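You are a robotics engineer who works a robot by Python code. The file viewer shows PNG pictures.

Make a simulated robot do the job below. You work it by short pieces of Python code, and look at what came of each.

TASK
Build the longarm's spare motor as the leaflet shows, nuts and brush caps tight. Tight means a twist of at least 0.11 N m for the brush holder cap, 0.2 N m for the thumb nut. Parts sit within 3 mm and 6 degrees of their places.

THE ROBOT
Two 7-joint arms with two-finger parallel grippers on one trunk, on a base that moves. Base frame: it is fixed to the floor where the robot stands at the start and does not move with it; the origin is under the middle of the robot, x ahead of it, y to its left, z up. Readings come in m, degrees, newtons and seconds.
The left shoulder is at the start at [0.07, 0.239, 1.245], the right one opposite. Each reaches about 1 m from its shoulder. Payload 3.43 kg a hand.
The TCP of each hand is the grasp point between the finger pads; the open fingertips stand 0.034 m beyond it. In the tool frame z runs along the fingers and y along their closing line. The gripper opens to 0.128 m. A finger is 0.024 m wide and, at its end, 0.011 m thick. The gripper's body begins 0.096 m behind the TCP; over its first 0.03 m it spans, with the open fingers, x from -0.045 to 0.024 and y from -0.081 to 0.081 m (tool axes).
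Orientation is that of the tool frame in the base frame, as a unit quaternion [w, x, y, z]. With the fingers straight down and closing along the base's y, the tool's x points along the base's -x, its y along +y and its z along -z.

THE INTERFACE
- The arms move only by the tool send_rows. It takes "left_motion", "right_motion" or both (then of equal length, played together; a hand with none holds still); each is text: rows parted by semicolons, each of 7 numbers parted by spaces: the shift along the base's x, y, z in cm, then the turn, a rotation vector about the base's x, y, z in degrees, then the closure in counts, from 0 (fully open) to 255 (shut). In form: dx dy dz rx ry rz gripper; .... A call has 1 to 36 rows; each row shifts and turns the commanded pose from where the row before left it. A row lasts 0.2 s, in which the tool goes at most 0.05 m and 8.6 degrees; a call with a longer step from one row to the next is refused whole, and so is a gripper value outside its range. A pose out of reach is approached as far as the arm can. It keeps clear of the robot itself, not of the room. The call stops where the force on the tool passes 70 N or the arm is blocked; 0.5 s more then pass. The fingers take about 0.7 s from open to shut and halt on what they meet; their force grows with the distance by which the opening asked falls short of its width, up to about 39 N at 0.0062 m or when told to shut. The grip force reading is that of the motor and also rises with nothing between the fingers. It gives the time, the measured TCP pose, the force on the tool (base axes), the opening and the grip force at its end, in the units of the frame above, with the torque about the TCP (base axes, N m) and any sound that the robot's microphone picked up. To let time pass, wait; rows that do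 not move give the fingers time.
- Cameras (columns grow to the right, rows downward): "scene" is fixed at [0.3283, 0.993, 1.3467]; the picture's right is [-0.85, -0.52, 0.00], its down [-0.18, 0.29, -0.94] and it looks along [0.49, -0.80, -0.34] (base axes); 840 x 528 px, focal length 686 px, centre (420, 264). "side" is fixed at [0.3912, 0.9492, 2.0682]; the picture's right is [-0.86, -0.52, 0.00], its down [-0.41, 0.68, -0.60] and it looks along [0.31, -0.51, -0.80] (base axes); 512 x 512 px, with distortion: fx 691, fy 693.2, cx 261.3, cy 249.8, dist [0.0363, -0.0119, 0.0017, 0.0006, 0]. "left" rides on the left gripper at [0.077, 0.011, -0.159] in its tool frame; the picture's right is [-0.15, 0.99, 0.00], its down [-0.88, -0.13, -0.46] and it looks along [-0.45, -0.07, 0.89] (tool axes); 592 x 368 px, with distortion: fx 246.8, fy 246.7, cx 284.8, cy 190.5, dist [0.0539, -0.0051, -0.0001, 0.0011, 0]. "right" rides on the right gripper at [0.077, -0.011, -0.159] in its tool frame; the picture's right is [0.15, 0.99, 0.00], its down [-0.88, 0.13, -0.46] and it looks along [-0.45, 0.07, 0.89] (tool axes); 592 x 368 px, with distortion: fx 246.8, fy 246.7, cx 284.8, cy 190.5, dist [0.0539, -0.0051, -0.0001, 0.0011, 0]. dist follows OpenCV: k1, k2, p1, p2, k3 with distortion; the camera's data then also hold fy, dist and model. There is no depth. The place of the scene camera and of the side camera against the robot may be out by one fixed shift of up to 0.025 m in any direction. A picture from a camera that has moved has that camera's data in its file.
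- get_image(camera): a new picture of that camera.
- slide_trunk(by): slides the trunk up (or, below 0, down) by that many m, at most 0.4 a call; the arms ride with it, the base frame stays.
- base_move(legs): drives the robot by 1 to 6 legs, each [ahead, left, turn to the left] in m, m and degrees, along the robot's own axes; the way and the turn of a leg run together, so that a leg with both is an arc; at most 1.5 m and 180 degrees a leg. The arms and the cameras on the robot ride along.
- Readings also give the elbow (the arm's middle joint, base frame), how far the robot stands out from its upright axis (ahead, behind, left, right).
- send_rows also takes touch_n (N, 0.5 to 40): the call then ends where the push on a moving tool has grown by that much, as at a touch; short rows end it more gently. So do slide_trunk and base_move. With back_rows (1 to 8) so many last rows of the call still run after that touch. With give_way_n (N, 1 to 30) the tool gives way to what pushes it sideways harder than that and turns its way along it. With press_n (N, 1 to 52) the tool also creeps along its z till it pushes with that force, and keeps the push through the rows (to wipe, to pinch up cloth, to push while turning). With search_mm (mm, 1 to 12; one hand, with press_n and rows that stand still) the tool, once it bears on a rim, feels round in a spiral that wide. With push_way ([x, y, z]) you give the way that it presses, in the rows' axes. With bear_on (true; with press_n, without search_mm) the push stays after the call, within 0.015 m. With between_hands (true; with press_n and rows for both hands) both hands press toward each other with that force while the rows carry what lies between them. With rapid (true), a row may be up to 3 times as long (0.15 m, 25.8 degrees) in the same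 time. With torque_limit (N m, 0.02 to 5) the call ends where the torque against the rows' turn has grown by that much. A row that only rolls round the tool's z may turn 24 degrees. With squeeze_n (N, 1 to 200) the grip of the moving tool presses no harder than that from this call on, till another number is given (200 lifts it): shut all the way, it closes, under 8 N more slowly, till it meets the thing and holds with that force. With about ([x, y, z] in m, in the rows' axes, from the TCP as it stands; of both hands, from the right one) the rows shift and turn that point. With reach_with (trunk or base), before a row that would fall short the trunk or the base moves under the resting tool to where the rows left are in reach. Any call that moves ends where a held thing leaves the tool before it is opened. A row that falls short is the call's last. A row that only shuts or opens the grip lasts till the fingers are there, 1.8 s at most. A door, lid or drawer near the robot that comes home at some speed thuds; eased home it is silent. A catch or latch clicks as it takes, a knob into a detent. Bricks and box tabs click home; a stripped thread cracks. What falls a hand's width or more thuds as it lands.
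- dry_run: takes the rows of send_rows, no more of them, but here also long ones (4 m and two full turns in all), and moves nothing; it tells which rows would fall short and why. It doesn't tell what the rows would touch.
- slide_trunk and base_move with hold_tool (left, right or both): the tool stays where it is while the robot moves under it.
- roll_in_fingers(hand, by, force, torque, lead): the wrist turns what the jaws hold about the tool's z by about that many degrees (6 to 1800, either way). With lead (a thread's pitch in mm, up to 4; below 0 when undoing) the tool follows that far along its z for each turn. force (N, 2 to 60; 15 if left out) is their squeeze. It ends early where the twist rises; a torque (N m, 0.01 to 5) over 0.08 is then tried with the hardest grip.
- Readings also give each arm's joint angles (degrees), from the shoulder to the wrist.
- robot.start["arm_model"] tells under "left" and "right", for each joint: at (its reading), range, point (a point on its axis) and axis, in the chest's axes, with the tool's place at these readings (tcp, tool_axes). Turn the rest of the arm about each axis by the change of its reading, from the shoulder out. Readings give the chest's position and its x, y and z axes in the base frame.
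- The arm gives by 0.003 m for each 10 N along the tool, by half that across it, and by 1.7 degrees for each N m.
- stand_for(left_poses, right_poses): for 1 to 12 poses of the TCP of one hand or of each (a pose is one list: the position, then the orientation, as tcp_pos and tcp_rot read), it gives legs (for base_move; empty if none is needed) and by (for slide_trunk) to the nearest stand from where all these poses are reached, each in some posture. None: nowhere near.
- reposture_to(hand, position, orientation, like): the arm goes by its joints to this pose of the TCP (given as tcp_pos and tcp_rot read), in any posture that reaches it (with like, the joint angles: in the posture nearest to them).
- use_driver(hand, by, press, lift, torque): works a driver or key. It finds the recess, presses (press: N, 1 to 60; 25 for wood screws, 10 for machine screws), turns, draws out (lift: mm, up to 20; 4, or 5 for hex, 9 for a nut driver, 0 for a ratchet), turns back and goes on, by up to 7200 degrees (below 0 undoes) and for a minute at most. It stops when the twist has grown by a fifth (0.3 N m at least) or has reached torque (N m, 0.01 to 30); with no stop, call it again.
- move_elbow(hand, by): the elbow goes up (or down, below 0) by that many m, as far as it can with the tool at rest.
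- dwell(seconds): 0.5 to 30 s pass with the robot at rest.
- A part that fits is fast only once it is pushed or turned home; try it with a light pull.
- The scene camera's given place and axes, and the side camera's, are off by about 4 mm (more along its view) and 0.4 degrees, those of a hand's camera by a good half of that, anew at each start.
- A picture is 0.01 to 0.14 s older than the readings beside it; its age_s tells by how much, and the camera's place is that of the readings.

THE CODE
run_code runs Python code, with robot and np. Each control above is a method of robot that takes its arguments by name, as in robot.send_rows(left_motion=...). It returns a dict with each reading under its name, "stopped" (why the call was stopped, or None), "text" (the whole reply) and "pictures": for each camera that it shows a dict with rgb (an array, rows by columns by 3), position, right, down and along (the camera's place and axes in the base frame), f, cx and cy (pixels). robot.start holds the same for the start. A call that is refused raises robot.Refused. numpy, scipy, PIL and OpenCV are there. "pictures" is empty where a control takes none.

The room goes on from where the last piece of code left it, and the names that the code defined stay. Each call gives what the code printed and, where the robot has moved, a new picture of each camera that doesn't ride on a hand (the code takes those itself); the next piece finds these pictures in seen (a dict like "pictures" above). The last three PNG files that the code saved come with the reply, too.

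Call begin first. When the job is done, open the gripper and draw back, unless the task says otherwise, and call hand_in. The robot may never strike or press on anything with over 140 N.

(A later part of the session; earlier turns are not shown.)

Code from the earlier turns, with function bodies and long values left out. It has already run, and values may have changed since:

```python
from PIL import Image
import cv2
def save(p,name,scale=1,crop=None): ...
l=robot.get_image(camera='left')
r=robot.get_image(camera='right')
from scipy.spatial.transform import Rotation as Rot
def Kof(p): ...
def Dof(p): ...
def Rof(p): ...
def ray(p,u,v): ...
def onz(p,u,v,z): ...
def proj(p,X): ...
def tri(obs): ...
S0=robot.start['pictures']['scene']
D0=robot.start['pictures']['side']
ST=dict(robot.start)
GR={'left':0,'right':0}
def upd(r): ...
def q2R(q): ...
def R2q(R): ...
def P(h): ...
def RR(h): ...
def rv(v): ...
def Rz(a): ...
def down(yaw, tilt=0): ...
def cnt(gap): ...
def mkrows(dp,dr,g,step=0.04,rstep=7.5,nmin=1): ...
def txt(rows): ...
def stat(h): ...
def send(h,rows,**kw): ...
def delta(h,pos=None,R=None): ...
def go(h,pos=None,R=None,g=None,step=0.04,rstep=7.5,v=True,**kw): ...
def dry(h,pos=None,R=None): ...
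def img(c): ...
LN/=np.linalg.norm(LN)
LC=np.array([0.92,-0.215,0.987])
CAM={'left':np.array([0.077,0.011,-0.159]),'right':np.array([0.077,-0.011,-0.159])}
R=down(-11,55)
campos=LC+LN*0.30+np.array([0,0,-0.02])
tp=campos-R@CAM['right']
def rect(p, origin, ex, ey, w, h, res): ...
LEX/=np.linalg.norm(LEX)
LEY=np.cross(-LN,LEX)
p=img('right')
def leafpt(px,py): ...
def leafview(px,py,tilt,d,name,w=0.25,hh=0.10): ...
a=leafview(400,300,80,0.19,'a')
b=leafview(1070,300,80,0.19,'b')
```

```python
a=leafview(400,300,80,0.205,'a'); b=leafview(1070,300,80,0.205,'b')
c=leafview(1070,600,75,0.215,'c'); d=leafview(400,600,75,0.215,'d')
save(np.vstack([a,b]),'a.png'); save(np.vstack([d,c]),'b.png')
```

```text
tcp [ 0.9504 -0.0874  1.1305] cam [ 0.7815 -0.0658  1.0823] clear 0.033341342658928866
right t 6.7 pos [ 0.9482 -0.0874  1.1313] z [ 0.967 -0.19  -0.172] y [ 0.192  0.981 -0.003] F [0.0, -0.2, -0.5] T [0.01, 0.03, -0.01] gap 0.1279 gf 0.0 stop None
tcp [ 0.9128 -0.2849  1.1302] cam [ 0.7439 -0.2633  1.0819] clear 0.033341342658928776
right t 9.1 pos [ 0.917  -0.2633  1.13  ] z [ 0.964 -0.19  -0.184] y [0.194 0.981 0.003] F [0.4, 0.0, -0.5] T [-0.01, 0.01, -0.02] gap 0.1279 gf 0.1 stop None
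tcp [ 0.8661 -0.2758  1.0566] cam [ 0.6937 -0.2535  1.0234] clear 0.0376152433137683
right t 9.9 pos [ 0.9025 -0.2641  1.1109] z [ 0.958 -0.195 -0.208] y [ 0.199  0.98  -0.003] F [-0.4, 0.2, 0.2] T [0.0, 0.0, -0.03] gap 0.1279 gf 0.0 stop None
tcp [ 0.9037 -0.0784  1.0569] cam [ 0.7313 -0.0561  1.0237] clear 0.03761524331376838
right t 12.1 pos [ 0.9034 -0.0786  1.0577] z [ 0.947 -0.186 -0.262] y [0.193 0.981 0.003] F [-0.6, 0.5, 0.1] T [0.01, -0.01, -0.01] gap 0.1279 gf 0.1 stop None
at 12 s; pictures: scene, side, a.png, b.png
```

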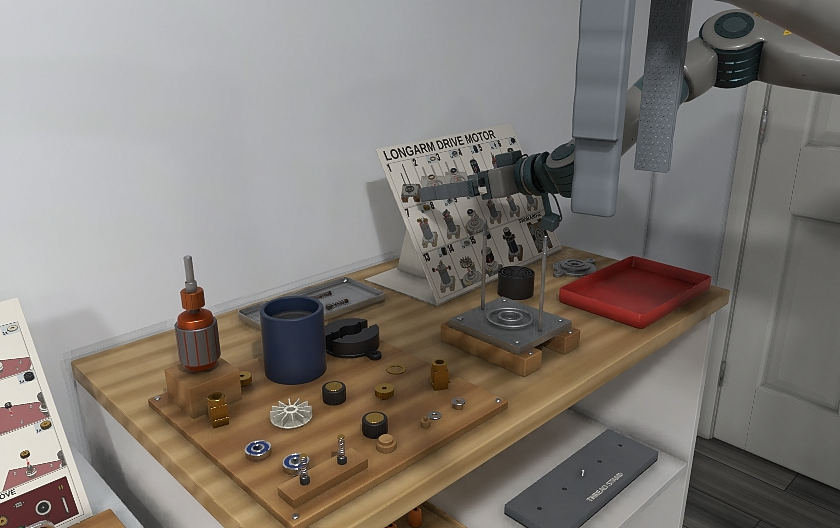

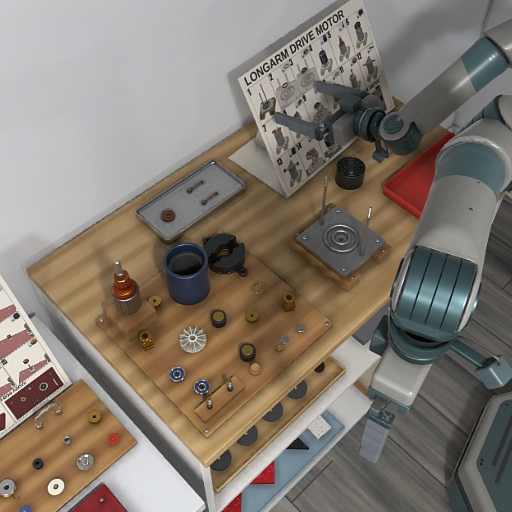

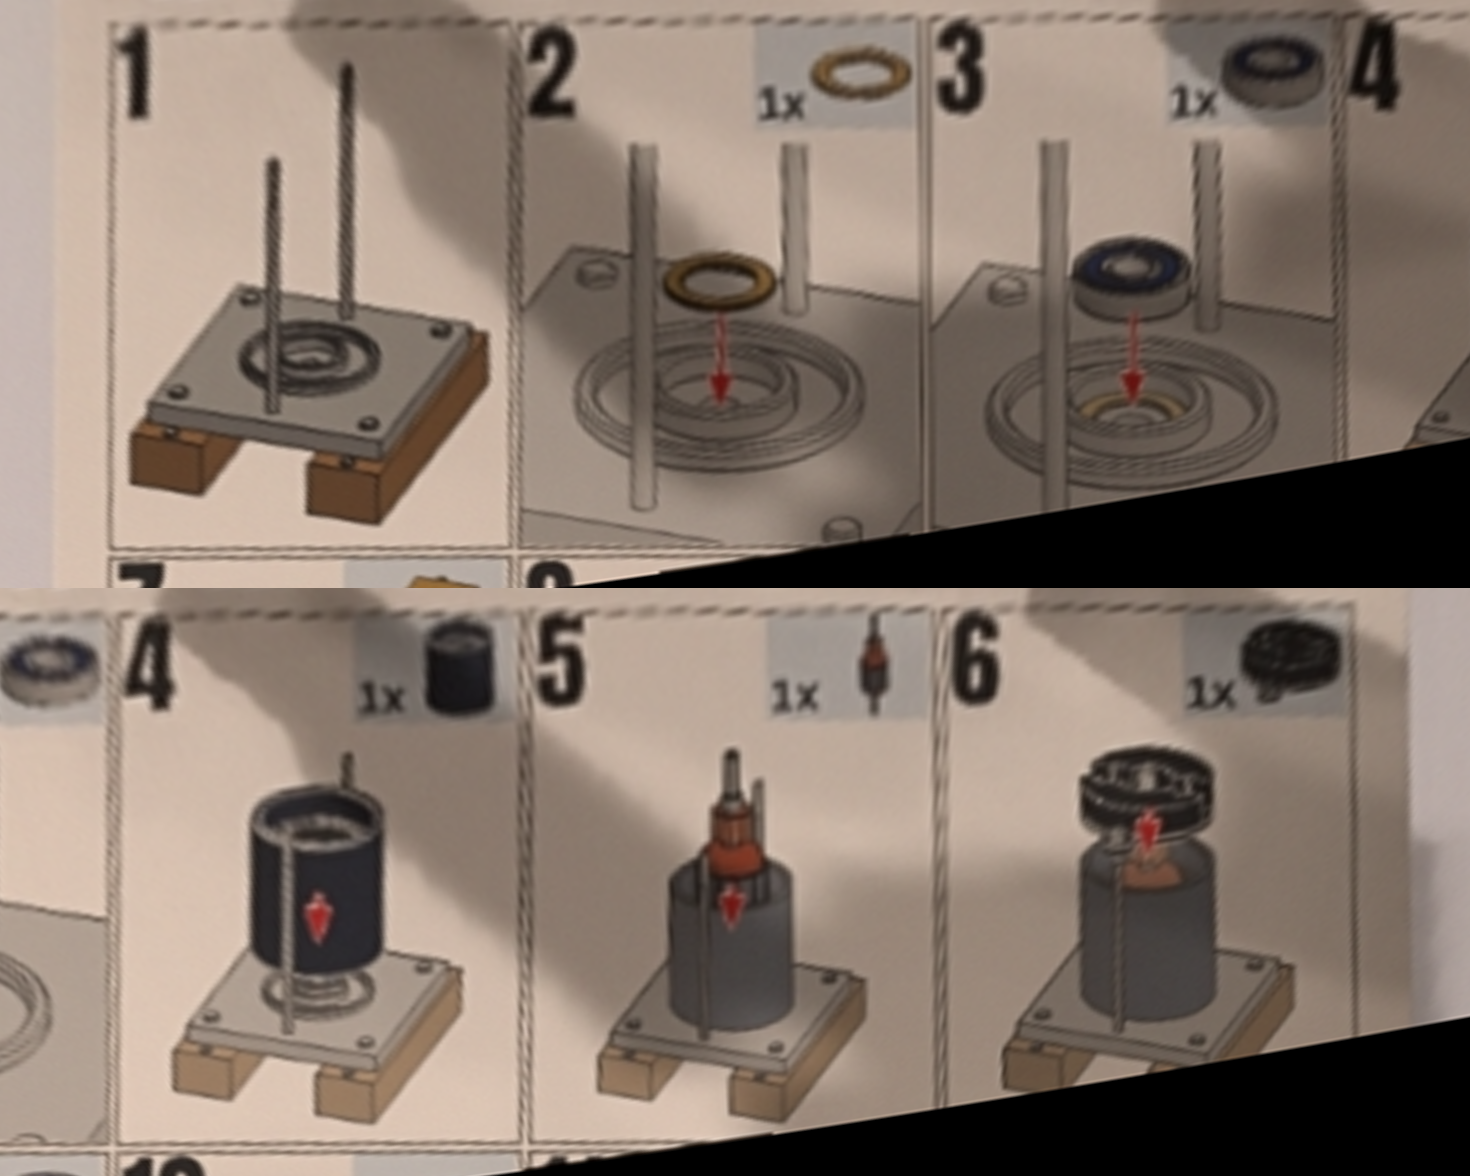

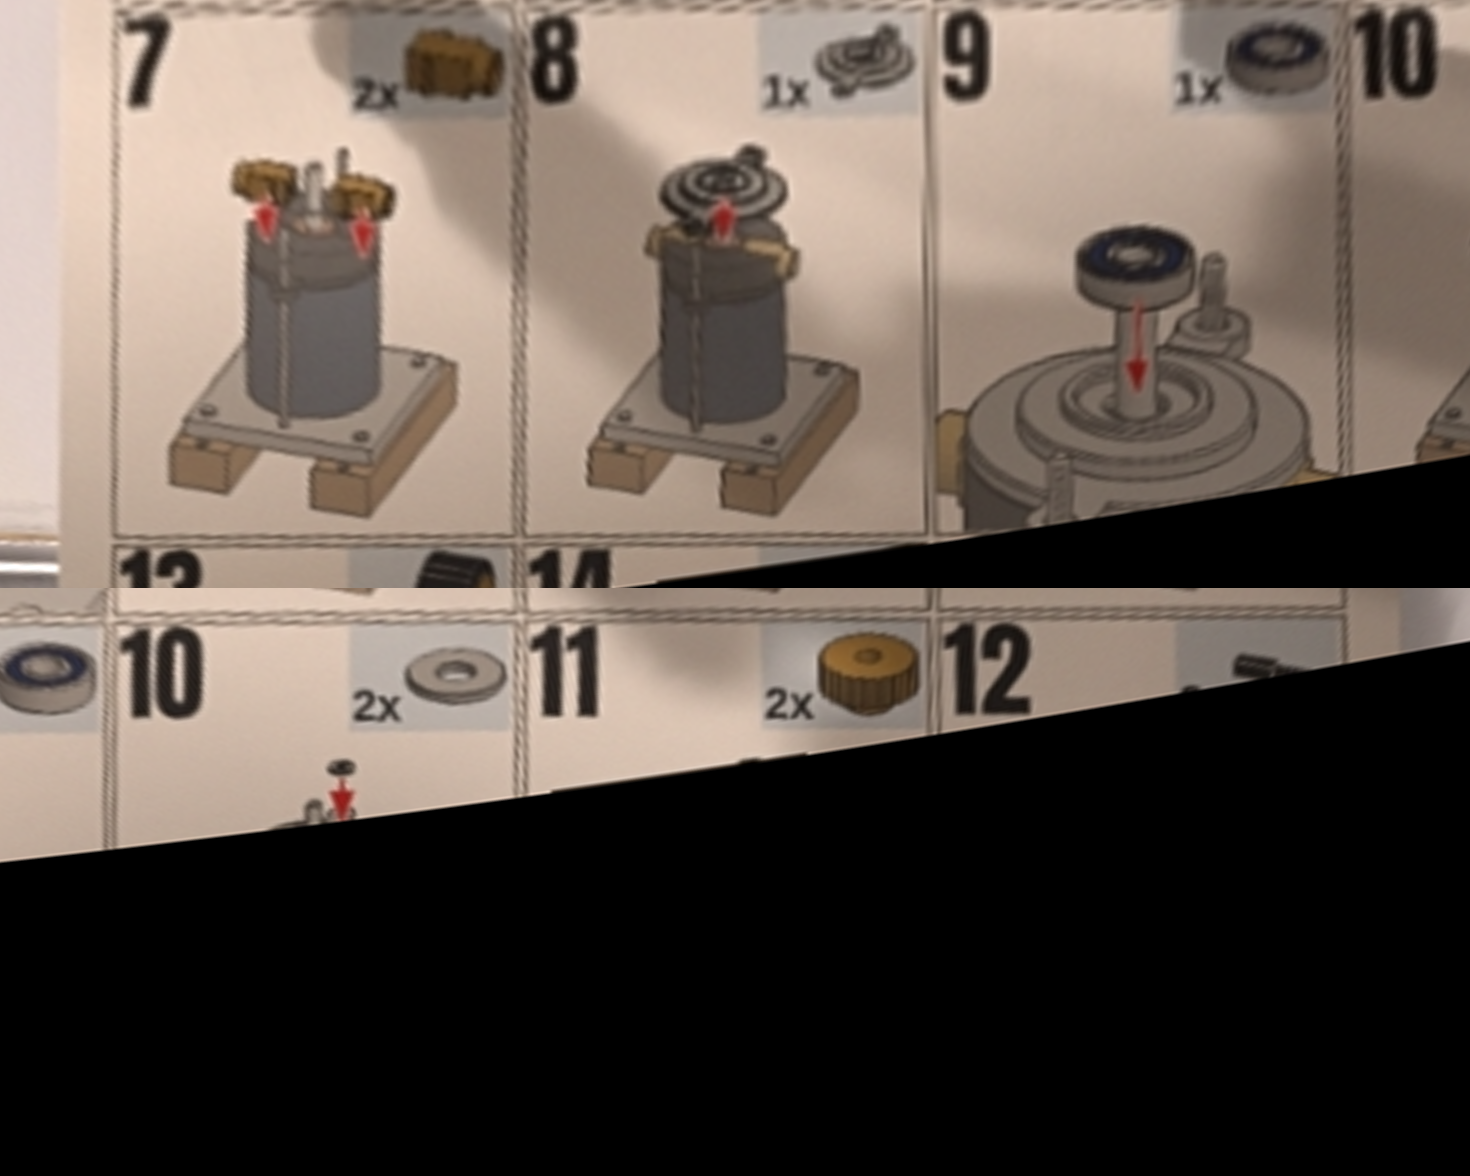

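```python
print(ST['text'])
def go(h,pos=None,R=None,g=None,step=0.04,rstep=7.5,v=True,chk=False,**kw):
    dp,dr=delta(h,pos,R); p0=P(h)+dp; R0=rv(dr)@RR(h)
    rows=mkrows(dp,dr,GR[h] if g is None else g,step,rstep)
    if chk:
        t=robot.dry_run(**{h+'_motion':txt(mkrows(dp,dr,GR[h],0.045,8)[:36])})['text']
        if not t.startswith('every row'): raise Exception('dry run: '+t)
    r=send(h,rows,**kw)
    e,er=delta(h,p0,R0)
    if (np.linalg.norm(e)>0.004 or np.linalg.norm(er)>1.5) and not r['stopped']: print('!! SHORT',e,er, r['text'][:300])
    if v: stat(h)
    return r
go('right',[0.82,-0.12,1.09],down(-11,55),chk=True)
a=leafview(1070,620,55,0.235,'a'); 
b=leafview(1070,900,50,0.24,'b')
c=leafview(450,900,50,0.24,'c')
save(np.vstack([a,b,c]),'a.png')
```

```text
time: 12.1
left_tcp_pos: [0.4425, 0.5621, 1.2758]
left_tcp_rot: [-0.001, 0.001, 1.0, 0.0]
left_force: [0.0, 0.8, -0.3]
left_torque: [0.02, 0.02, 0.02]
left_finger_gap: 0.1277
left_grasp_force: 0.0
left_joint angles: [114.3, -4.8, 74.7, 97.4, 63.2, 102.7, 81.0]
left_elbow: [0.4581, 0.2372, 1.4255]
right_tcp_pos: [0.9034, -0.0786, 1.0577]
right_tcp_rot: [0.605, 0.078, 0.791, -0.058]
right_force: [-0.6, 0.5, 0.1]
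right_torque: [0.01, -0.01, -0.01]
right_finger_gap: 0.1279
right_grasp_force: 0.1
right_joint angles: [100.6, 6.4, -130.6, 75.4, -155.0, 64.3, -59.0]
right_elbow: [0.4953, -0.2649, 1.2998]
right joints allow a turn about the tool's z of: [240.0, -120.0]
trunk travel left (down, up): [-0.725, 0.215]
robot x, y, heading: [0.0002, 0.0028, 0.0]
stands out: [0.952, 0.299, 0.643, 0.345]
chest position: [0.0063, 0.0004, 1.2415]
chest axes: [[1.0, 0.0001, -0.0047], [-0.0001, 1.0, -0.0008], [0.0047, 0.0008, 1.0]]
right t 13.2 pos [ 0.8191 -0.1201  1.0898] z [ 0.809 -0.155 -0.567] y [ 0.186  0.982 -0.003] F [0.1, -0.2, -0.4] T [0.0, 0.02, 0.04] gap 0.1279 gf 0.2 stop None
tcp [ 0.8751 -0.2776  1.0698] cam [ 0.7018 -0.2551  1.0979] clear 0.03524970621258997
right t 14.8 pos [ 0.8744 -0.2784  1.0705] z [ 0.8   -0.154 -0.581] y [0.19  0.982 0.001] F [0.1, 0.2, 0.3] T [0.01, 0.01, 0.0] gap 0.1279 gf 0.0 stop None
tcp [ 0.8389 -0.2706  1.0015] cam [ 0.6687 -0.2487  1.0447] clear 0.034062674954790095
right t 16.0 pos [ 0.8385 -0.2703  1.0023] z [ 0.754 -0.144 -0.641] y [0.191 0.981 0.004] F [0.2, 0.4, -1.0] T [0.05, -0.03, -0.02] gap 0.1279 gf 0.1 stop None
tcp [ 0.8737 -0.0879  1.0019] cam [ 0.7034 -0.066   1.0451] clear 0.034062674954790026
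right t 17.6 pos [ 0.8752 -0.0875  1.0012] z [ 0.751 -0.147 -0.644] y [ 0.192  0.981 -0.001] F [0.2, -0.6, 0.3] T [0.01, 0.0, 0.0] gap 0.1279 gf 0.1 stop None
at 18 s; pictures: scene, side, a.png
```

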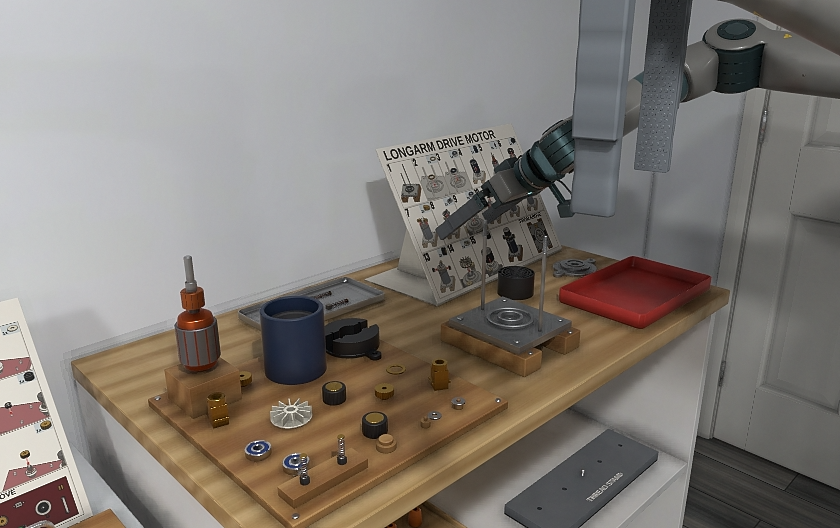

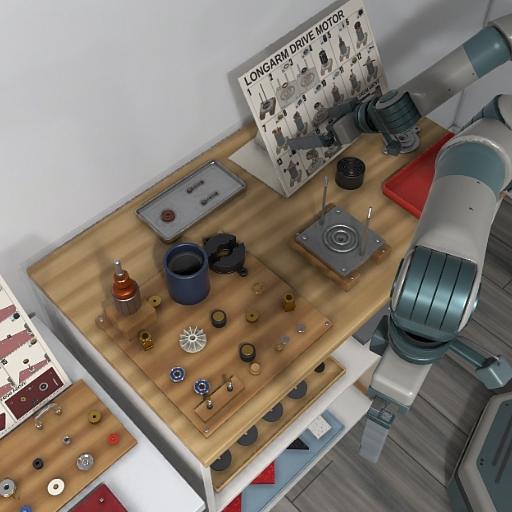

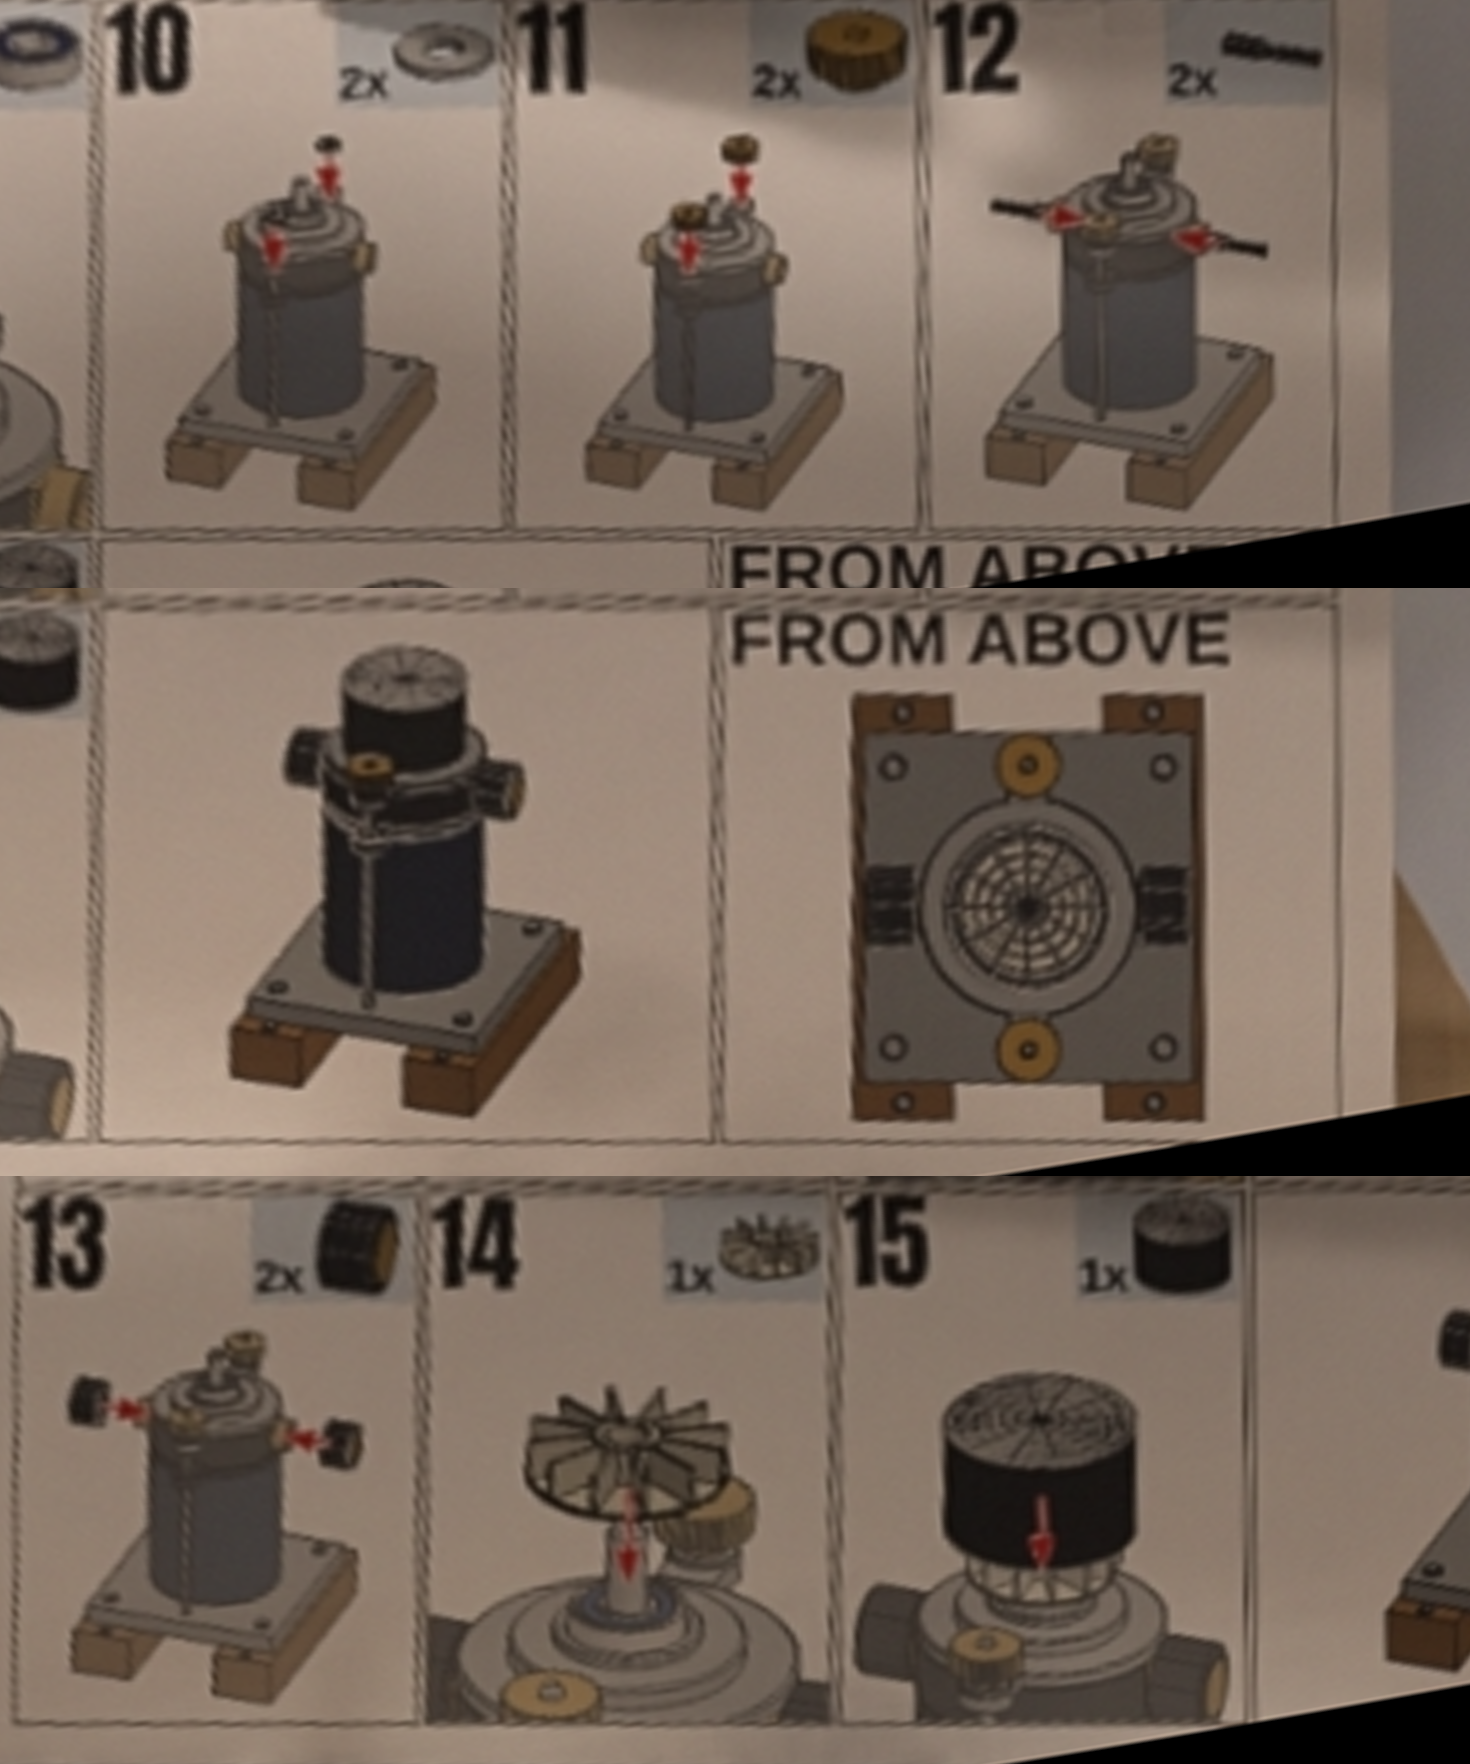

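```python
go('right',[0.78,-0.12,1.18],down(-11,45),chk=True)
go('right',[0.50,-0.28,1.28],down(-14,0),chk=True)
L0=l['pictures']['left']; R0=r['pictures']['right'] if 'right' in r.get('pictures',{}) else None
print(R0 is None)
if R0 is not None:
    print(tri([(L0,236/2,123/2),(R0,516/2,110/2)]))
    print(tri([(L0,372/2,115/2),(R0,618/2,127/2)]))
    print(tri([(L0,250/2,219/2),(R0,440/2,183/2)]))
    print(tri([(L0,609/2,263/2),(R0,750/2,318/2)]))
print(ST['text'])
```

```text
right t 19.4 pos [ 0.7823 -0.12    1.1814] z [ 0.693 -0.134 -0.708] y [ 0.188  0.982 -0.002] F [0.1, -0.8, 0.3] T [0.0, 0.02, 0.01] gap 0.1279 gf 0.1 stop None
!! SHORT [0.0039 0.0015 0.0011] [0.1417 0.2136 0.1363] time: 22.3
left_tcp_pos: [0.4434, 0.561, 1.2761]
left_tcp_rot: [-0.001, 0.001, 1.0, 0.0]
left_force: [0.4, -0.1, 0.2]
left_torque: [0.01, 0.0, 0.02]
left_finger_gap: 0.1277
left_grasp_force: 0.1
left_joint angles: [113.9, -4.9, 74.9, 97.6, 63.5, 102.5, 81.1]
left_elbow: [0.4586, 0.235, 1.4281]
right
right t 22.3 pos [ 0.4961 -0.2815  1.2789] z [ 0.004 -0.002 -1.   ] y [ 0.244  0.97  -0.001] F [-0.8, 0.2, 0.4] T [0.01, -0.04, -0.04] gap 0.1279 gf 0.0 stop None
False
(array([ 0.2709, -0.106 ,  0.2642]), [0.001, 0.001])
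(array([0.2755, 0.1224, 0.1163]), [0.0065, 0.0065])
(array([ 0.468 , -0.3139,  0.0258]), [0.0003, 0.0003])
(array([0.7225, 0.6334, 0.0062]), [0.0051, 0.0051])
time: 22.3
left_tcp_pos: [0.4434, 0.561, 1.2761]
left_tcp_rot: [-0.001, 0.001, 1.0, 0.0]
left_force: [0.4, -0.1, 0.2]
left_torque: [0.01, 0.0, 0.02]
left_finger_gap: 0.1277
left_grasp_force: 0.1
left_joint angles: [113.9, -4.9, 74.9, 97.6, 63.5, 102.5, 81.1]
left_elbow: [0.4586, 0.235, 1.4281]
right_tcp_pos: [0.4961, -0.2815, 1.2789]
right_tcp_rot: [0.002, 0.123, 0.992, -0.001]
right_force: [-0.8, 0.2, 0.4]
right_torque: [0.01, -0.04, -0.04]
right_finger_gap: 0.1279
right_grasp_force: 0.0
right_joint angles: [134.7, 49.5, -106.7, 109.2, -57.8, 98.1, -108.2]
right_elbow: [0.2925, -0.5443, 1.4497]
right joints allow a turn about the tool's z of: [300.0, -70.0]
trunk travel left (down, up): [-0.725, 0.215]
robot x, y, heading: [0.0002, 0.0028, 0.0]
stands out: [0.55, 0.299, 0.641, 0.625]
chest position: [0.0047, -0.0006, 1.2462]
chest axes: [[1.0, -0.0001, -0.0037], [0.0001, 1.0, 0.0005], [0.0037, -0.0005, 1.0]]
at 22 s; pictures: scene, side
```

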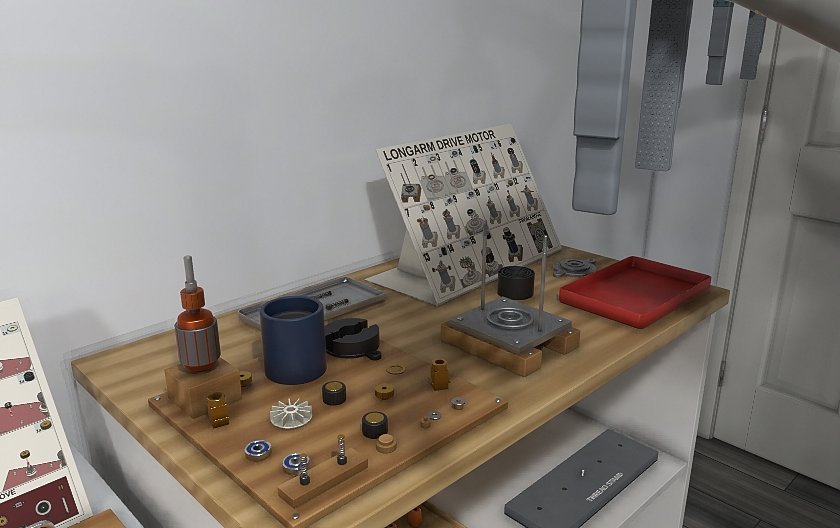

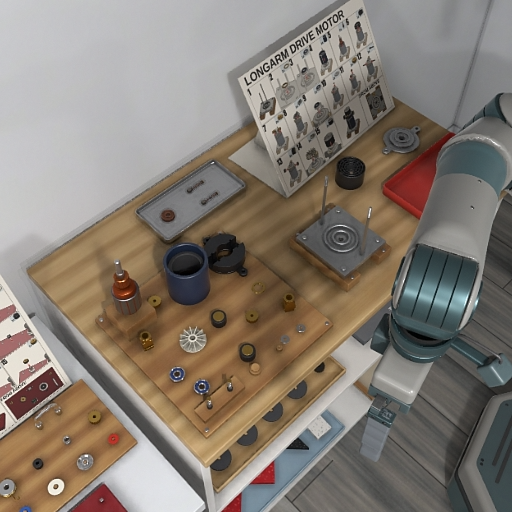

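```python
r=upd(robot.base_move(legs=[[0.05,0.27,-14],[0.175,0.0,0]]))
print(r['text'])
```

```text
time: 26.4
left_tcp_pos: [0.815, 0.6594, 1.2775]
left_tcp_rot: [0.0, 0.121, 0.993, 0.0]
left_force: [-1.3, 0.2, 0.9]
left_torque: [-0.03, -0.03, 0.02]
left_finger_gap: 0.1277
left_grasp_force: 0.1
left_joint angles: [114.0, -4.9, 74.9, 97.7, 63.5, 102.5, 81.0]
left_elbow: [0.7527, 0.3406, 1.4287]
right_tcp_pos: [0.6652, -0.1678, 1.2793]
right_tcp_rot: [0.002, 0.242, 0.97, -0.002]
right_force: [0.7, -0.1, 0.5]
right_torque: [0.0, 0.01, 0.0]
right_finger_gap: 0.1279
right_grasp_force: 0.0
right_joint angles: [134.8, 49.5, -106.6, 109.3, -57.8, 98.1, -108.1]
right_elbow: [0.4036, -0.3746, 1.449]
trunk travel left (down, up): [-0.726, 0.214]
robot x, y, heading: [0.2536, 0.2247, -13.9]
stands out: [0.549, 0.299, 0.641, 0.625]
chest position: [0.2552, 0.2229, 1.2454]
chest axes: [[0.9706, -0.2406, -0.0031], [0.2406, 0.9706, 0.0004], [0.0029, -0.0011, 1.0]]
at 26 s; pictures: scene, side
```

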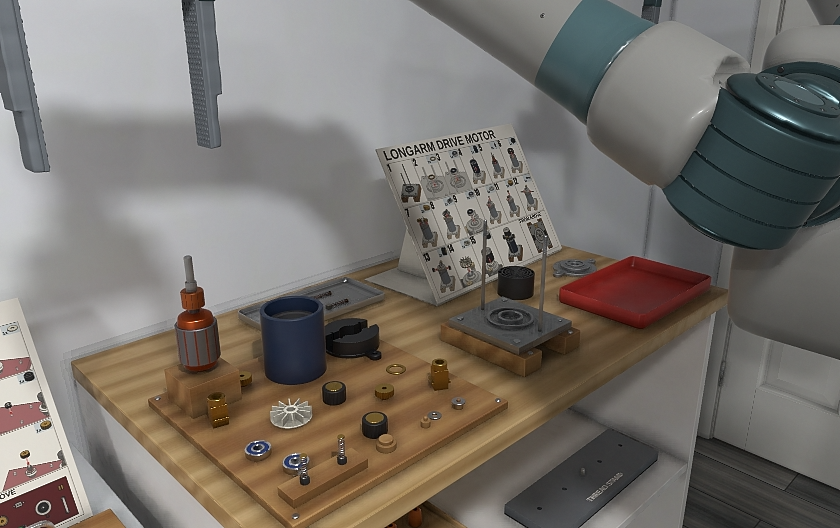

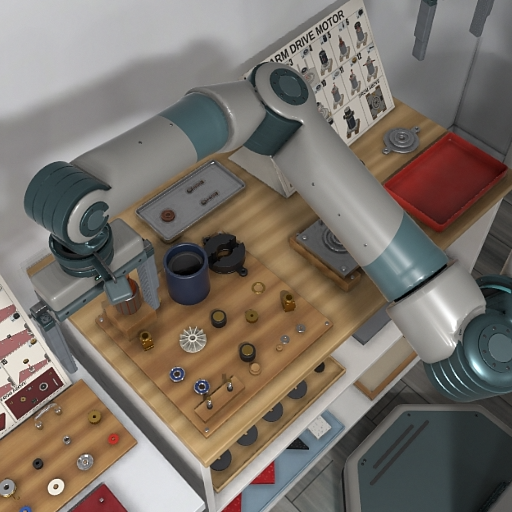

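```python
W=Rz(-14)
def P(h): return W.T@np.array(ST[h+'_tcp_pos'],float)
def RR(h): return W.T@q2R(ST[h+'_tcp_rot'])
def FF(h): return W.T@np.array(ST[h+'_force'],float)
def TT(h): return W.T@np.array(ST[h+'_torque'],float)
def txt(rows): return ';'.join(' '.join('%.4f'%x for x in list(W@np.array(r[:3]))+list(W@np.array(r[3:6])))+' %d'%r[6] for r in rows)
def wpic(p):
    q=dict(p)
    for k in('position','right','down','along'): q[k]=W.T@np.array(p[k],float)
    return q
def stat(h):
    R=RR(h)
    print(h,'t',ST['time'],'pos',P(h),'z',R[:,2].round(3),'y',R[:,1].round(3),'F',FF(h).round(1),'T',TT(h).round(2),'gap',ST[h+'_finger_gap'],'gf',ST[h+'_grasp_force'],'stop',ST['stopped'])
LOG=[]
def img(c):
    p=wpic(robot.get_image(camera=c)['pictures'][c]); p['cam']=c
    if c in('left','right'): p['tp']=P(c); p['tR']=RR(c); p['gap']=ST[c+'_finger_gap']; p['q']=ST[c+'_joint angles']
    p['id']=len(LOG); LOG.append(p); return p
def go(h,pos=None,R=None,g=None,step=0.04,rstep=7.5,v=True,chk=False,**kw):
    dp,dr=delta(h,pos,R); p0=P(h)+dp; R0=rv(dr)@RR(h)
    rows=mkrows(dp,dr,GR[h] if g is None else g,step,rstep)
    if chk:
        t=robot.dry_run(**{h+'_motion':txt(mkrows(dp,dr,GR[h],0.045,8)[:36])})['text']
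        if not t.startswith('every row'): raise Exception('dry run: '+t)
    r=send(h,rows,**kw)
    e,er=delta(h,p0,R0)
    if (np.linalg.norm(e)>0.005 or np.linalg.norm(er)>1.5) and not r['stopped']: print('!! SHORT',e,er)
    extra(r)
    if v: stat(h)
    return r
KNOWN=('time','left_','right_','trunk travel','robot x','stands out','chest ','left joints allow','right joints allow')
def extra(r):
    for ln in r['text'].split('\n'):
        if ln.strip() and not ln.startswith(KNOWN): print('   >>',ln)
def top(p,cx,cy,z,w=0.1,h=None,res=0.0002):
    # view from above, +x up, +y left
    h=h or w
    return rect(p,np.array([cx+h/2,cy+w/2,z]),[0,-1,0],[-1,0,0],w,h,res)
def flip(p): return p['rgb'][::-1,::-1].copy()
SW=wpic(S0); DW=wpic(D0)
PARTS={}
for n,a,b in [('rotor',(188,257),(117,262)),('rod1',(486,222),(326,177)),('rod2',(545,236),(370,208)),('fix',(510,317),(341,238)),('fan',(291,410),(193,338)),('stator',(292,309),(186,259)),('carrier',(350,328),(225,250)),('shim',(396,369),(258,288)),('holderR',(439,362),(289,297)),('holderL',(216,397),(146,336)),('nut1',(384,388),(252,315)),('nut2',(243,375),(155,301)),('cap1',(334,386),(219,317)),('cap2',(375,418),(247,350)),('brg1',(258,447),(177,373)),('brg2',(296,460),(202,385)),('wash1',(458,401),(301,327)),('wash2',(434,415),(285,339)),('brush1',(341,437),(229,379)),('brush2',(304,456),(209,396)),('cover',(516,273),(350,166)),('endcap',(575,264),(402,138))]:
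    X,e=tri([(SW,*a),(DW,*b)]); PARTS[n]=X; print(n,X,e)
stat('left');stat('right')
```

```text
rotor [0.8474 0.6852 1.066 ] [0.0012, 0.0012]
rod1 [0.7339 0.2505 1.0446] [0.0011, 0.0011]
rod2 [0.6182 0.255  1.0489] [0.0004, 0.0004]
fix [0.6742 0.2548 0.9037] [0.0002, 0.0002]
fan [0.7261 0.6312 0.8786] [0.001, 0.001]
stator [0.8314 0.5494 0.9593] [0.0003, 0.0003]
carrier [0.829  0.4495 0.8976] [0.0001, 0.0001]
shim [0.7237 0.4535 0.8695] [0.0013, 0.0013]
holderR [0.6482 0.4422 0.9052] [0.0002, 0.0002]
holderL [0.7817 0.7009 0.9032] [0.0003, 0.0003]
nut1 [0.6812 0.5135 0.8806] [0.0006, 0.0006]
nut2 [0.8435 0.6295 0.8812] [0.0016, 0.0016]
cap1 [0.7202 0.5667 0.8893] [0.0008, 0.0008]
cap2 [0.6283 0.577  0.887 ] [0.0017, 0.0017]
brg1 [0.6924 0.7012 0.8746] [0.0014, 0.0014]
brg2 [0.6402 0.6844 0.875 ] [0.0011, 0.0011]
wash1 [0.5948 0.462  0.8761] [0.0003, 0.0003]
wash2 [0.6004 0.5013 0.8701] [0.0006, 0.0006]
brush1 [0.6002 0.6503 0.9084] [0.0013, 0.0013]
brush2 [0.602  0.6986 0.907 ] [0.0011, 0.0011]
cover [0.804  0.0725 0.8938] [0.0009, 0.0009]
endcap [ 0.7909 -0.1098  0.8685] [0.0004, 0.0004]
left t 26.4 pos [0.6313 0.837  1.2775] z [ 0.  0. -1.] y [-0.002  1.     0.   ] F [-1.3 -0.1  0.9] T [-0.02 -0.04  0.02] gap 0.1277 gf 0.1 stop None
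right t 26.4 pos [ 0.686  -0.0019  1.2793] z [ 0.004 -0.004 -1.   ] y [ 0.242  0.97  -0.003] F [0.7 0.1 0.5] T [-0.    0.01  0.  ] gap 0.1279 gf 0.0 stop None
at 26 s; pictures: none, as the robot has not moved
```

```python
go('left',[0.68,0.62,1.15],down(0),chk=True)
A=[img('left')]
for pos,yaw in [([0.66,0.66,0.99],0),([0.66,0.50,0.99],0),([0.76,0.50,1.02],0)]:
    go('left',pos,down(yaw),chk=True); A.append(img('left'))
save(flip(A[1]),'a.png',2.5); save(flip(A[2]),'b.png',2.5); save(flip(A[3]),'c.png',2.5)
```

```text
left t 30.3 pos [0.6807 0.6203 1.1498] z [-0.002  0.002 -1.   ] y [-0.002  1.     0.002] F [-0.1 -0.1  0. ] T [ 0.04 -0.    0.01] gap 0.1277 gf 0.1 stop None
left t 31.9 pos [0.659  0.6608 0.9903] z [-0.002 -0.    -1.   ] y [-0.002  1.    -0.   ] F [ 0.6 -0.5  0.4] T [ 0.02 -0.04  0.  ] gap 0.1277 gf 0.0 stop None
Traceback (most recent call last):
  File "code12", line 5, in <module>
    go('left',pos,down(yaw),chk=True); A.append(img('left'))
    ~~^^^^^^^^^^^^^^^^^^^^^^^^^^^^^^^
  File "code11", line 25, in go
    if not t.startswith('every row'): raise Exception('dry run: '+t)
                                      ^^^^^^^^^^^^^^^^^^^^^^^^^^^^^^
Exception: dry run: left hand would fall short: row 2, 3, 4 (row 2: the arm would meet the robot's body; short by 0.023 m and 0.0 degrees; another posture of the arm reaches the last pose; with reach_with the robot looks for a place from which the rows are in reach)
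at 32 s; pictures: scene, side
```

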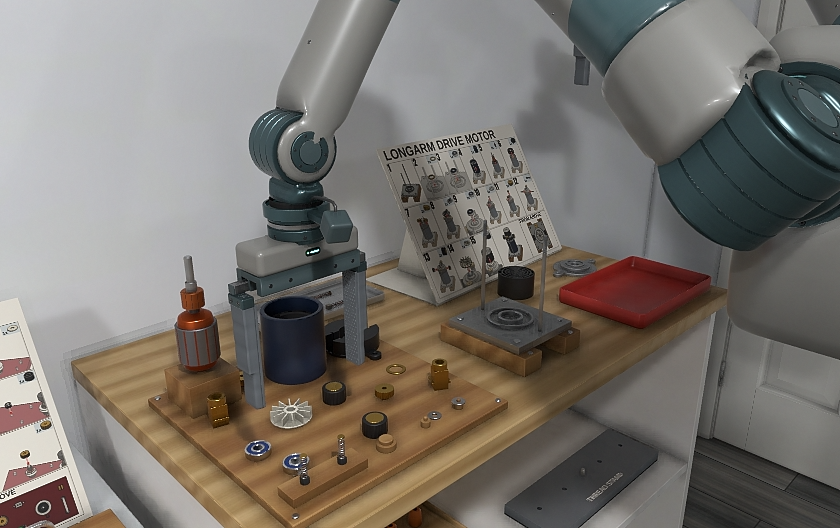

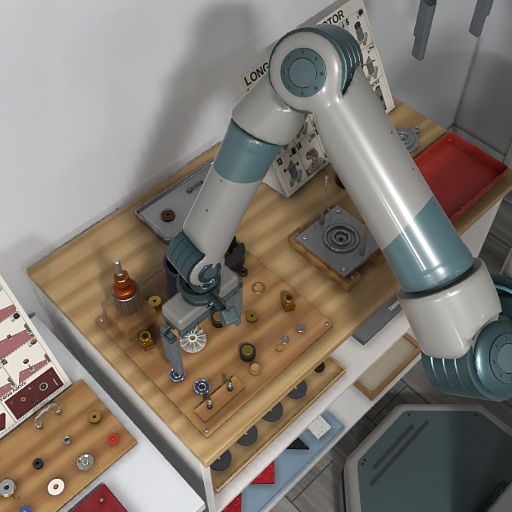

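```python
from scipy.optimize import least_squares
AM=robot.start['arm_model']
def chest():
    return W.T@np.array(ST['chest position']), W.T@np.array(ST['chest axes']).T
def fk(h,q,full=False):
    m=AM[h]; R=np.eye(3); t=np.zeros(3); pts=[]
    for i in range(7):
        p=np.array(m['point'][i]); a=np.array(m['axis'][i]); a=a/np.linalg.norm(a)
        pts.append(R@p+t)
        Ri=rv(a*(q[i]-m['at'][i])); t=t+R@(p-Ri@p); R=R@Ri
    c,C=chest()
    U,_,V=np.linalg.svd(C@R@np.array(m['tool_axes']).T)
    out=(c+C@(R@np.array(m['tcp'])+t), U@V)
    return out+([c+C@x for x in pts],) if full else out
print(ST['chest axes'])
for h in('left','right'):
    p,R,pts=fk(h,ST[h+'_joint angles'],True); print(p,P(h),pts[3],W.T@ST[h+'_elbow'],ST[h+'_joint angles'])
```

```text
[[0.9706, -0.2405, -0.0036], [0.2405, 0.9706, 0.0007], [0.0034, -0.0015, 1.0]]
[0.6552 0.661  0.9936] [0.659  0.6608 0.9903] [0.5973 0.4808 1.51  ] [0.6017 0.4838 1.5057] [131.5, -7.0, 147.1, 124.5, 66.3, 31.3, 98.3]
[ 0.6815 -0.0037  1.2813] [ 0.6865 -0.0035  1.2777] [ 0.4814 -0.269   1.452 ] [ 0.4822 -0.2658  1.449 ] [134.7, 49.5, -106.6, 109.3, -57.8, 98.1, -108.1]
at 32 s; pictures: none, as the robot has not moved
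```

```python
def ik(h,pos,R,q0,w=0.0005,qn=None):
    lim=np.array(AM[h]['range']); q0=np.clip(np.array(q0,float),lim[:,0]+1,lim[:,1]-1); qn=q0 if qn is None else np.array(qn)
    def f(q):
        p,Rq=fk(h,q); return np.r_[(p-pos)*10,Rot.from_matrix(Rq@R.T).as_rotvec()*3,(q-qn)*w]
    s=least_squares(f,q0,bounds=(lim[:,0],lim[:,1]),max_nfev=60)
    p,Rq,pts=fk(h,s.x,True)
    return s.x.round(1),round(float(np.linalg.norm(p-pos)),4),round(float(np.degrees(Rot.from_matrix(Rq@R.T).magnitude())),1),pts[3]
mir=np.array([1,1,-1,1,-1,1,-1])
qL=np.array([110,45,120,100,50,70,100])
for pos in([0.66,0.66,1.05],[0.66,0.5,0.9],[0.674,0.255,0.93],[0.674,0.255,1.2],[0.847,0.685,1.05],[0.847,0.685,1.15],[0.6,0.46,0.9]):
    print(pos,*ik('left',np.array(pos),down(0),qL))
print(robot.move_elbow.__doc__, robot.reposture_to.__doc__)
```

```text
[0.66, 0.66, 1.05] [131.4 -16.8 135.5 123.4  65.   47.   99.9] 0.0 0.0 [0.5871 0.4133 1.5054]
[0.66, 0.5, 0.9] [115.3 -23.  147.  123.   92.   46.5  91.5] 0.0477 7.1 [0.6338 0.3646 1.3939]
[0.674, 0.255, 0.93] [109.7 -23.  147.   94.   73.   70.2 125.3] 0.2013 28.0 [0.6463 0.3647 1.3566]
[0.674, 0.255, 1.2] [130.5 -23.  147.   59.1  48.  105.3 167.1] 0.2058 23.8 [0.582  0.3644 1.4871]
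[0.847, 0.685, 1.05] [117.  -12.3 129.7  84.5  56.8  63.3 125.3] 0.0 0.0 [0.6463 0.4489 1.4212]
[0.847, 0.685, 1.15] [123.  -13.4 124.6  80.9  52.7  73.6 128.1] 0.0 0.0 [0.6241 0.4424 1.4619]
[0.6, 0.46, 0.9] [114.7 -23.  147.  134.9 103.5  52.2  74.8] 0.0748 11.0 [0.6351 0.3646 1.3903]
None None
at 32 s; pictures: none, as the robot has not moved
```

```python
rng=np.random.default_rng(0)
def iks(h,pos,R,n=14):
    lim=np.array(AM[h]['range']); out=[]
    for i in range(n):
        q0=lim[:,0]+(lim[:,1]-lim[:,0])*rng.uniform(0.15,0.85,7)
        q,e,er,el=ik(h,np.array(pos,float),R,q0,w=0.0002,qn=lim.mean(1))
        if e<0.002 and er<0.5 and not any(np.abs(q-o[0]).max()<8 for o in out): out.append((q,el))
    return out
for q,el in iks('left',[0.674,0.4,1.0],down(0)): print(q,el)
qL=np.array([130,45,-110,105,-58,80,-100])
for pos in([0.66,0.66,1.05],[0.66,0.5,0.9],[0.674,0.255,0.93],[0.674,0.255,1.2],[0.847,0.685,1.05],[0.847,0.685,1.15],[0.6,0.46,0.9]):
    print(pos,*ik('left',np.array(pos),down(0),qL))
```

```text
[  65.6   30.   -61.   122.8   79.9 -114.3   85.2] [0.6162 0.7054 1.1028]
[ 83.2  34.8 -83.5 122.8 -93.2  95.1 -92.5] [0.627  0.7337 1.2079]
[0.66, 0.66, 1.05] [ 121.9   67.6 -122.7  123.4  -81.7   81.3 -128.4] 0.0 0.0 [0.4277 0.9012 1.3325]
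[0.66, 0.5, 0.9] [ 100.7   43.5 -124.3  125.5  -99.7   63.6  -98.2] 0.0 0.0 [0.5855 0.7913 1.2907]
[0.674, 0.255, 0.93] [ 101.7    9.3 -117.   110.3  -87.2   62.6  -82.6] 0.0 0.0 [0.6806 0.5562 1.3196]
[0.674, 0.255, 1.2] [ 126.3   13.1 -104.7  104.5  -56.4   77.3  -97.1] 0.0 0.0 [0.6058 0.5814 1.4922]
[0.847, 0.685, 1.05] [ 112.1   49.2 -120.7   84.5  -74.1   78.2 -150.3] 0.0 0.0 [0.5436 0.8218 1.3459]
[0.847, 0.685, 1.15] [ 119.3   48.  -117.6   80.9  -70.3   88.3 -152.2] 0.0 0.0 [0.5347 0.8147 1.3852]
[0.6, 0.46, 0.9] [  97.    39.9 -121.2  135.  -105.7   67.5  -83.3] 0.0 0.0 [0.6048 0.769  1.2733]
at 32 s; pictures: none, as the robot has not moved
```

```python
def repost(h,pos,R,like):
    r=upd(robot.reposture_to(hand=h,position=[float(x) for x in W@np.array(pos,float)],orientation=R2q(W@R),like=[float(x) for x in like])); extra(r); stat(h); print(ST[h+'_joint angles']); return r
go('left',[0.66,0.72,1.30],down(0),chk=True); print(ST['left_joint angles'])
q,e,er,el=ik('left',np.array([0.66,0.55,1.30]),down(0),qL); print(q,e,er,el)
repost('left',[0.66,0.55,1.30],down(0),q)
```

```text
left t 34.1 pos [0.6598 0.7218 1.3013] z [-0.002  0.002 -1.   ] y [-0.002  1.     0.002] F [-0.4  0.9  0. ] T [-0.    0.02  0.02] gap 0.1277 gf 0.1 stop None
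[148.6, -15.4, 120.3, 103.0, 35.7, 75.4, 115.9]
[ 137.5   49.4 -106.4  110.5  -54.6   98.9 -120.6] 0.0 0.0 [0.4693 0.8201 1.4651]
Traceback (most recent call last):
  File "code16", line 6, in <module>
    repost('left',[0.66,0.55,1.30],down(0),q)
    ~~~~~~^^^^^^^^^^^^^^^^^^^^^^^^^^^^^^^^^^^
  File "code16", line 3, in repost
    r=upd(robot.reposture_to(hand=h,position=[float(x) for x in W@np.array(pos,float)],orientation=R2q(W@R),like=[float(x) for x in like])); extra(r); stat(h); print(ST[h+'_joint angles']); return r
          ~~~~~~~~~~~~~~~~~~^^^^^^^^^^^^^^^^^^^^^^^^^^^^^^^^^^^^^^^^^^^^^^^^^^^^^^^^^^^^^^^^^^^^^^^^^^^^^^^^^^^^^^^^^^^^^^^^^^^^^^^^^^^^^^
Refused: it found no way there; nothing moved
at 34 s; pictures: scene, side
```

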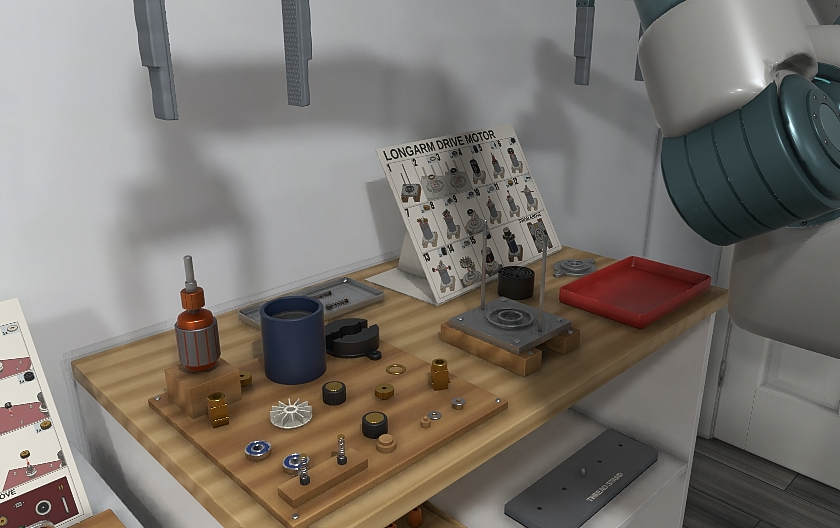

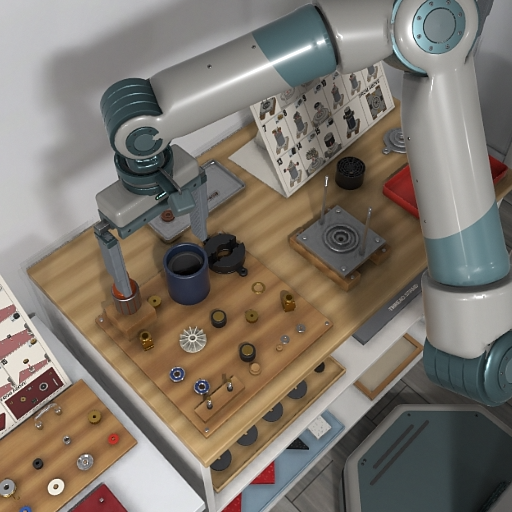

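```python
pos=np.array([0.88,0.70,1.45]); R=down(0,70)
for q0 in ([110,0,70,100,60,70,40],[80,10,30,100,30,70,10],[70,20,0,100,0,70,0],[80,40,-40,100,-30,70,-30],[110,50,-80,100,-60,60,-60]):
    print(*ik('left',pos,R,q0))
go('left',pos,R,chk=True); print(ST['left_joint angles'],W.T@ST['left_elbow'])
```

```text
[135.4 -22.6 103.6 104.8 118.8  75.1  91.2] 0.0 0.0 [0.5506 0.3795 1.5323]
[133.5 -23.  101.  104.8 119.8  77.1  92.3] 0.0001 0.0 [0.5584 0.3772 1.5229]
[ 85.9  53.5 -32.1 104.8  53.4 -88.4  30.8] 0.0001 0.0 [0.5282 0.8498 1.2567]
[ 104.8   62.9  -62.2  104.8 -118.4   74.2 -140. ] 0.0 0.0 [0.4681 0.8834 1.3196]
[ 125.7   65.1  -90.5  104.8 -113.7   63.8 -134.6] 0.0 0.0 [0.429  0.89   1.3705]
left t 36.8 pos [0.8789 0.6988 1.4498] z [ 0.94  -0.002 -0.34 ] y [0.004 1.    0.005] F [ 0.1 -0.3 -0.1] T [-0.01 -0.    0.01] gap 0.1277 gf 0.1 stop None
[154.0, -14.6, 128.6, 105.8, 109.9, 54.3, 79.8] [0.4644 0.4307 1.6175]
at 37 s; pictures: scene, side
```

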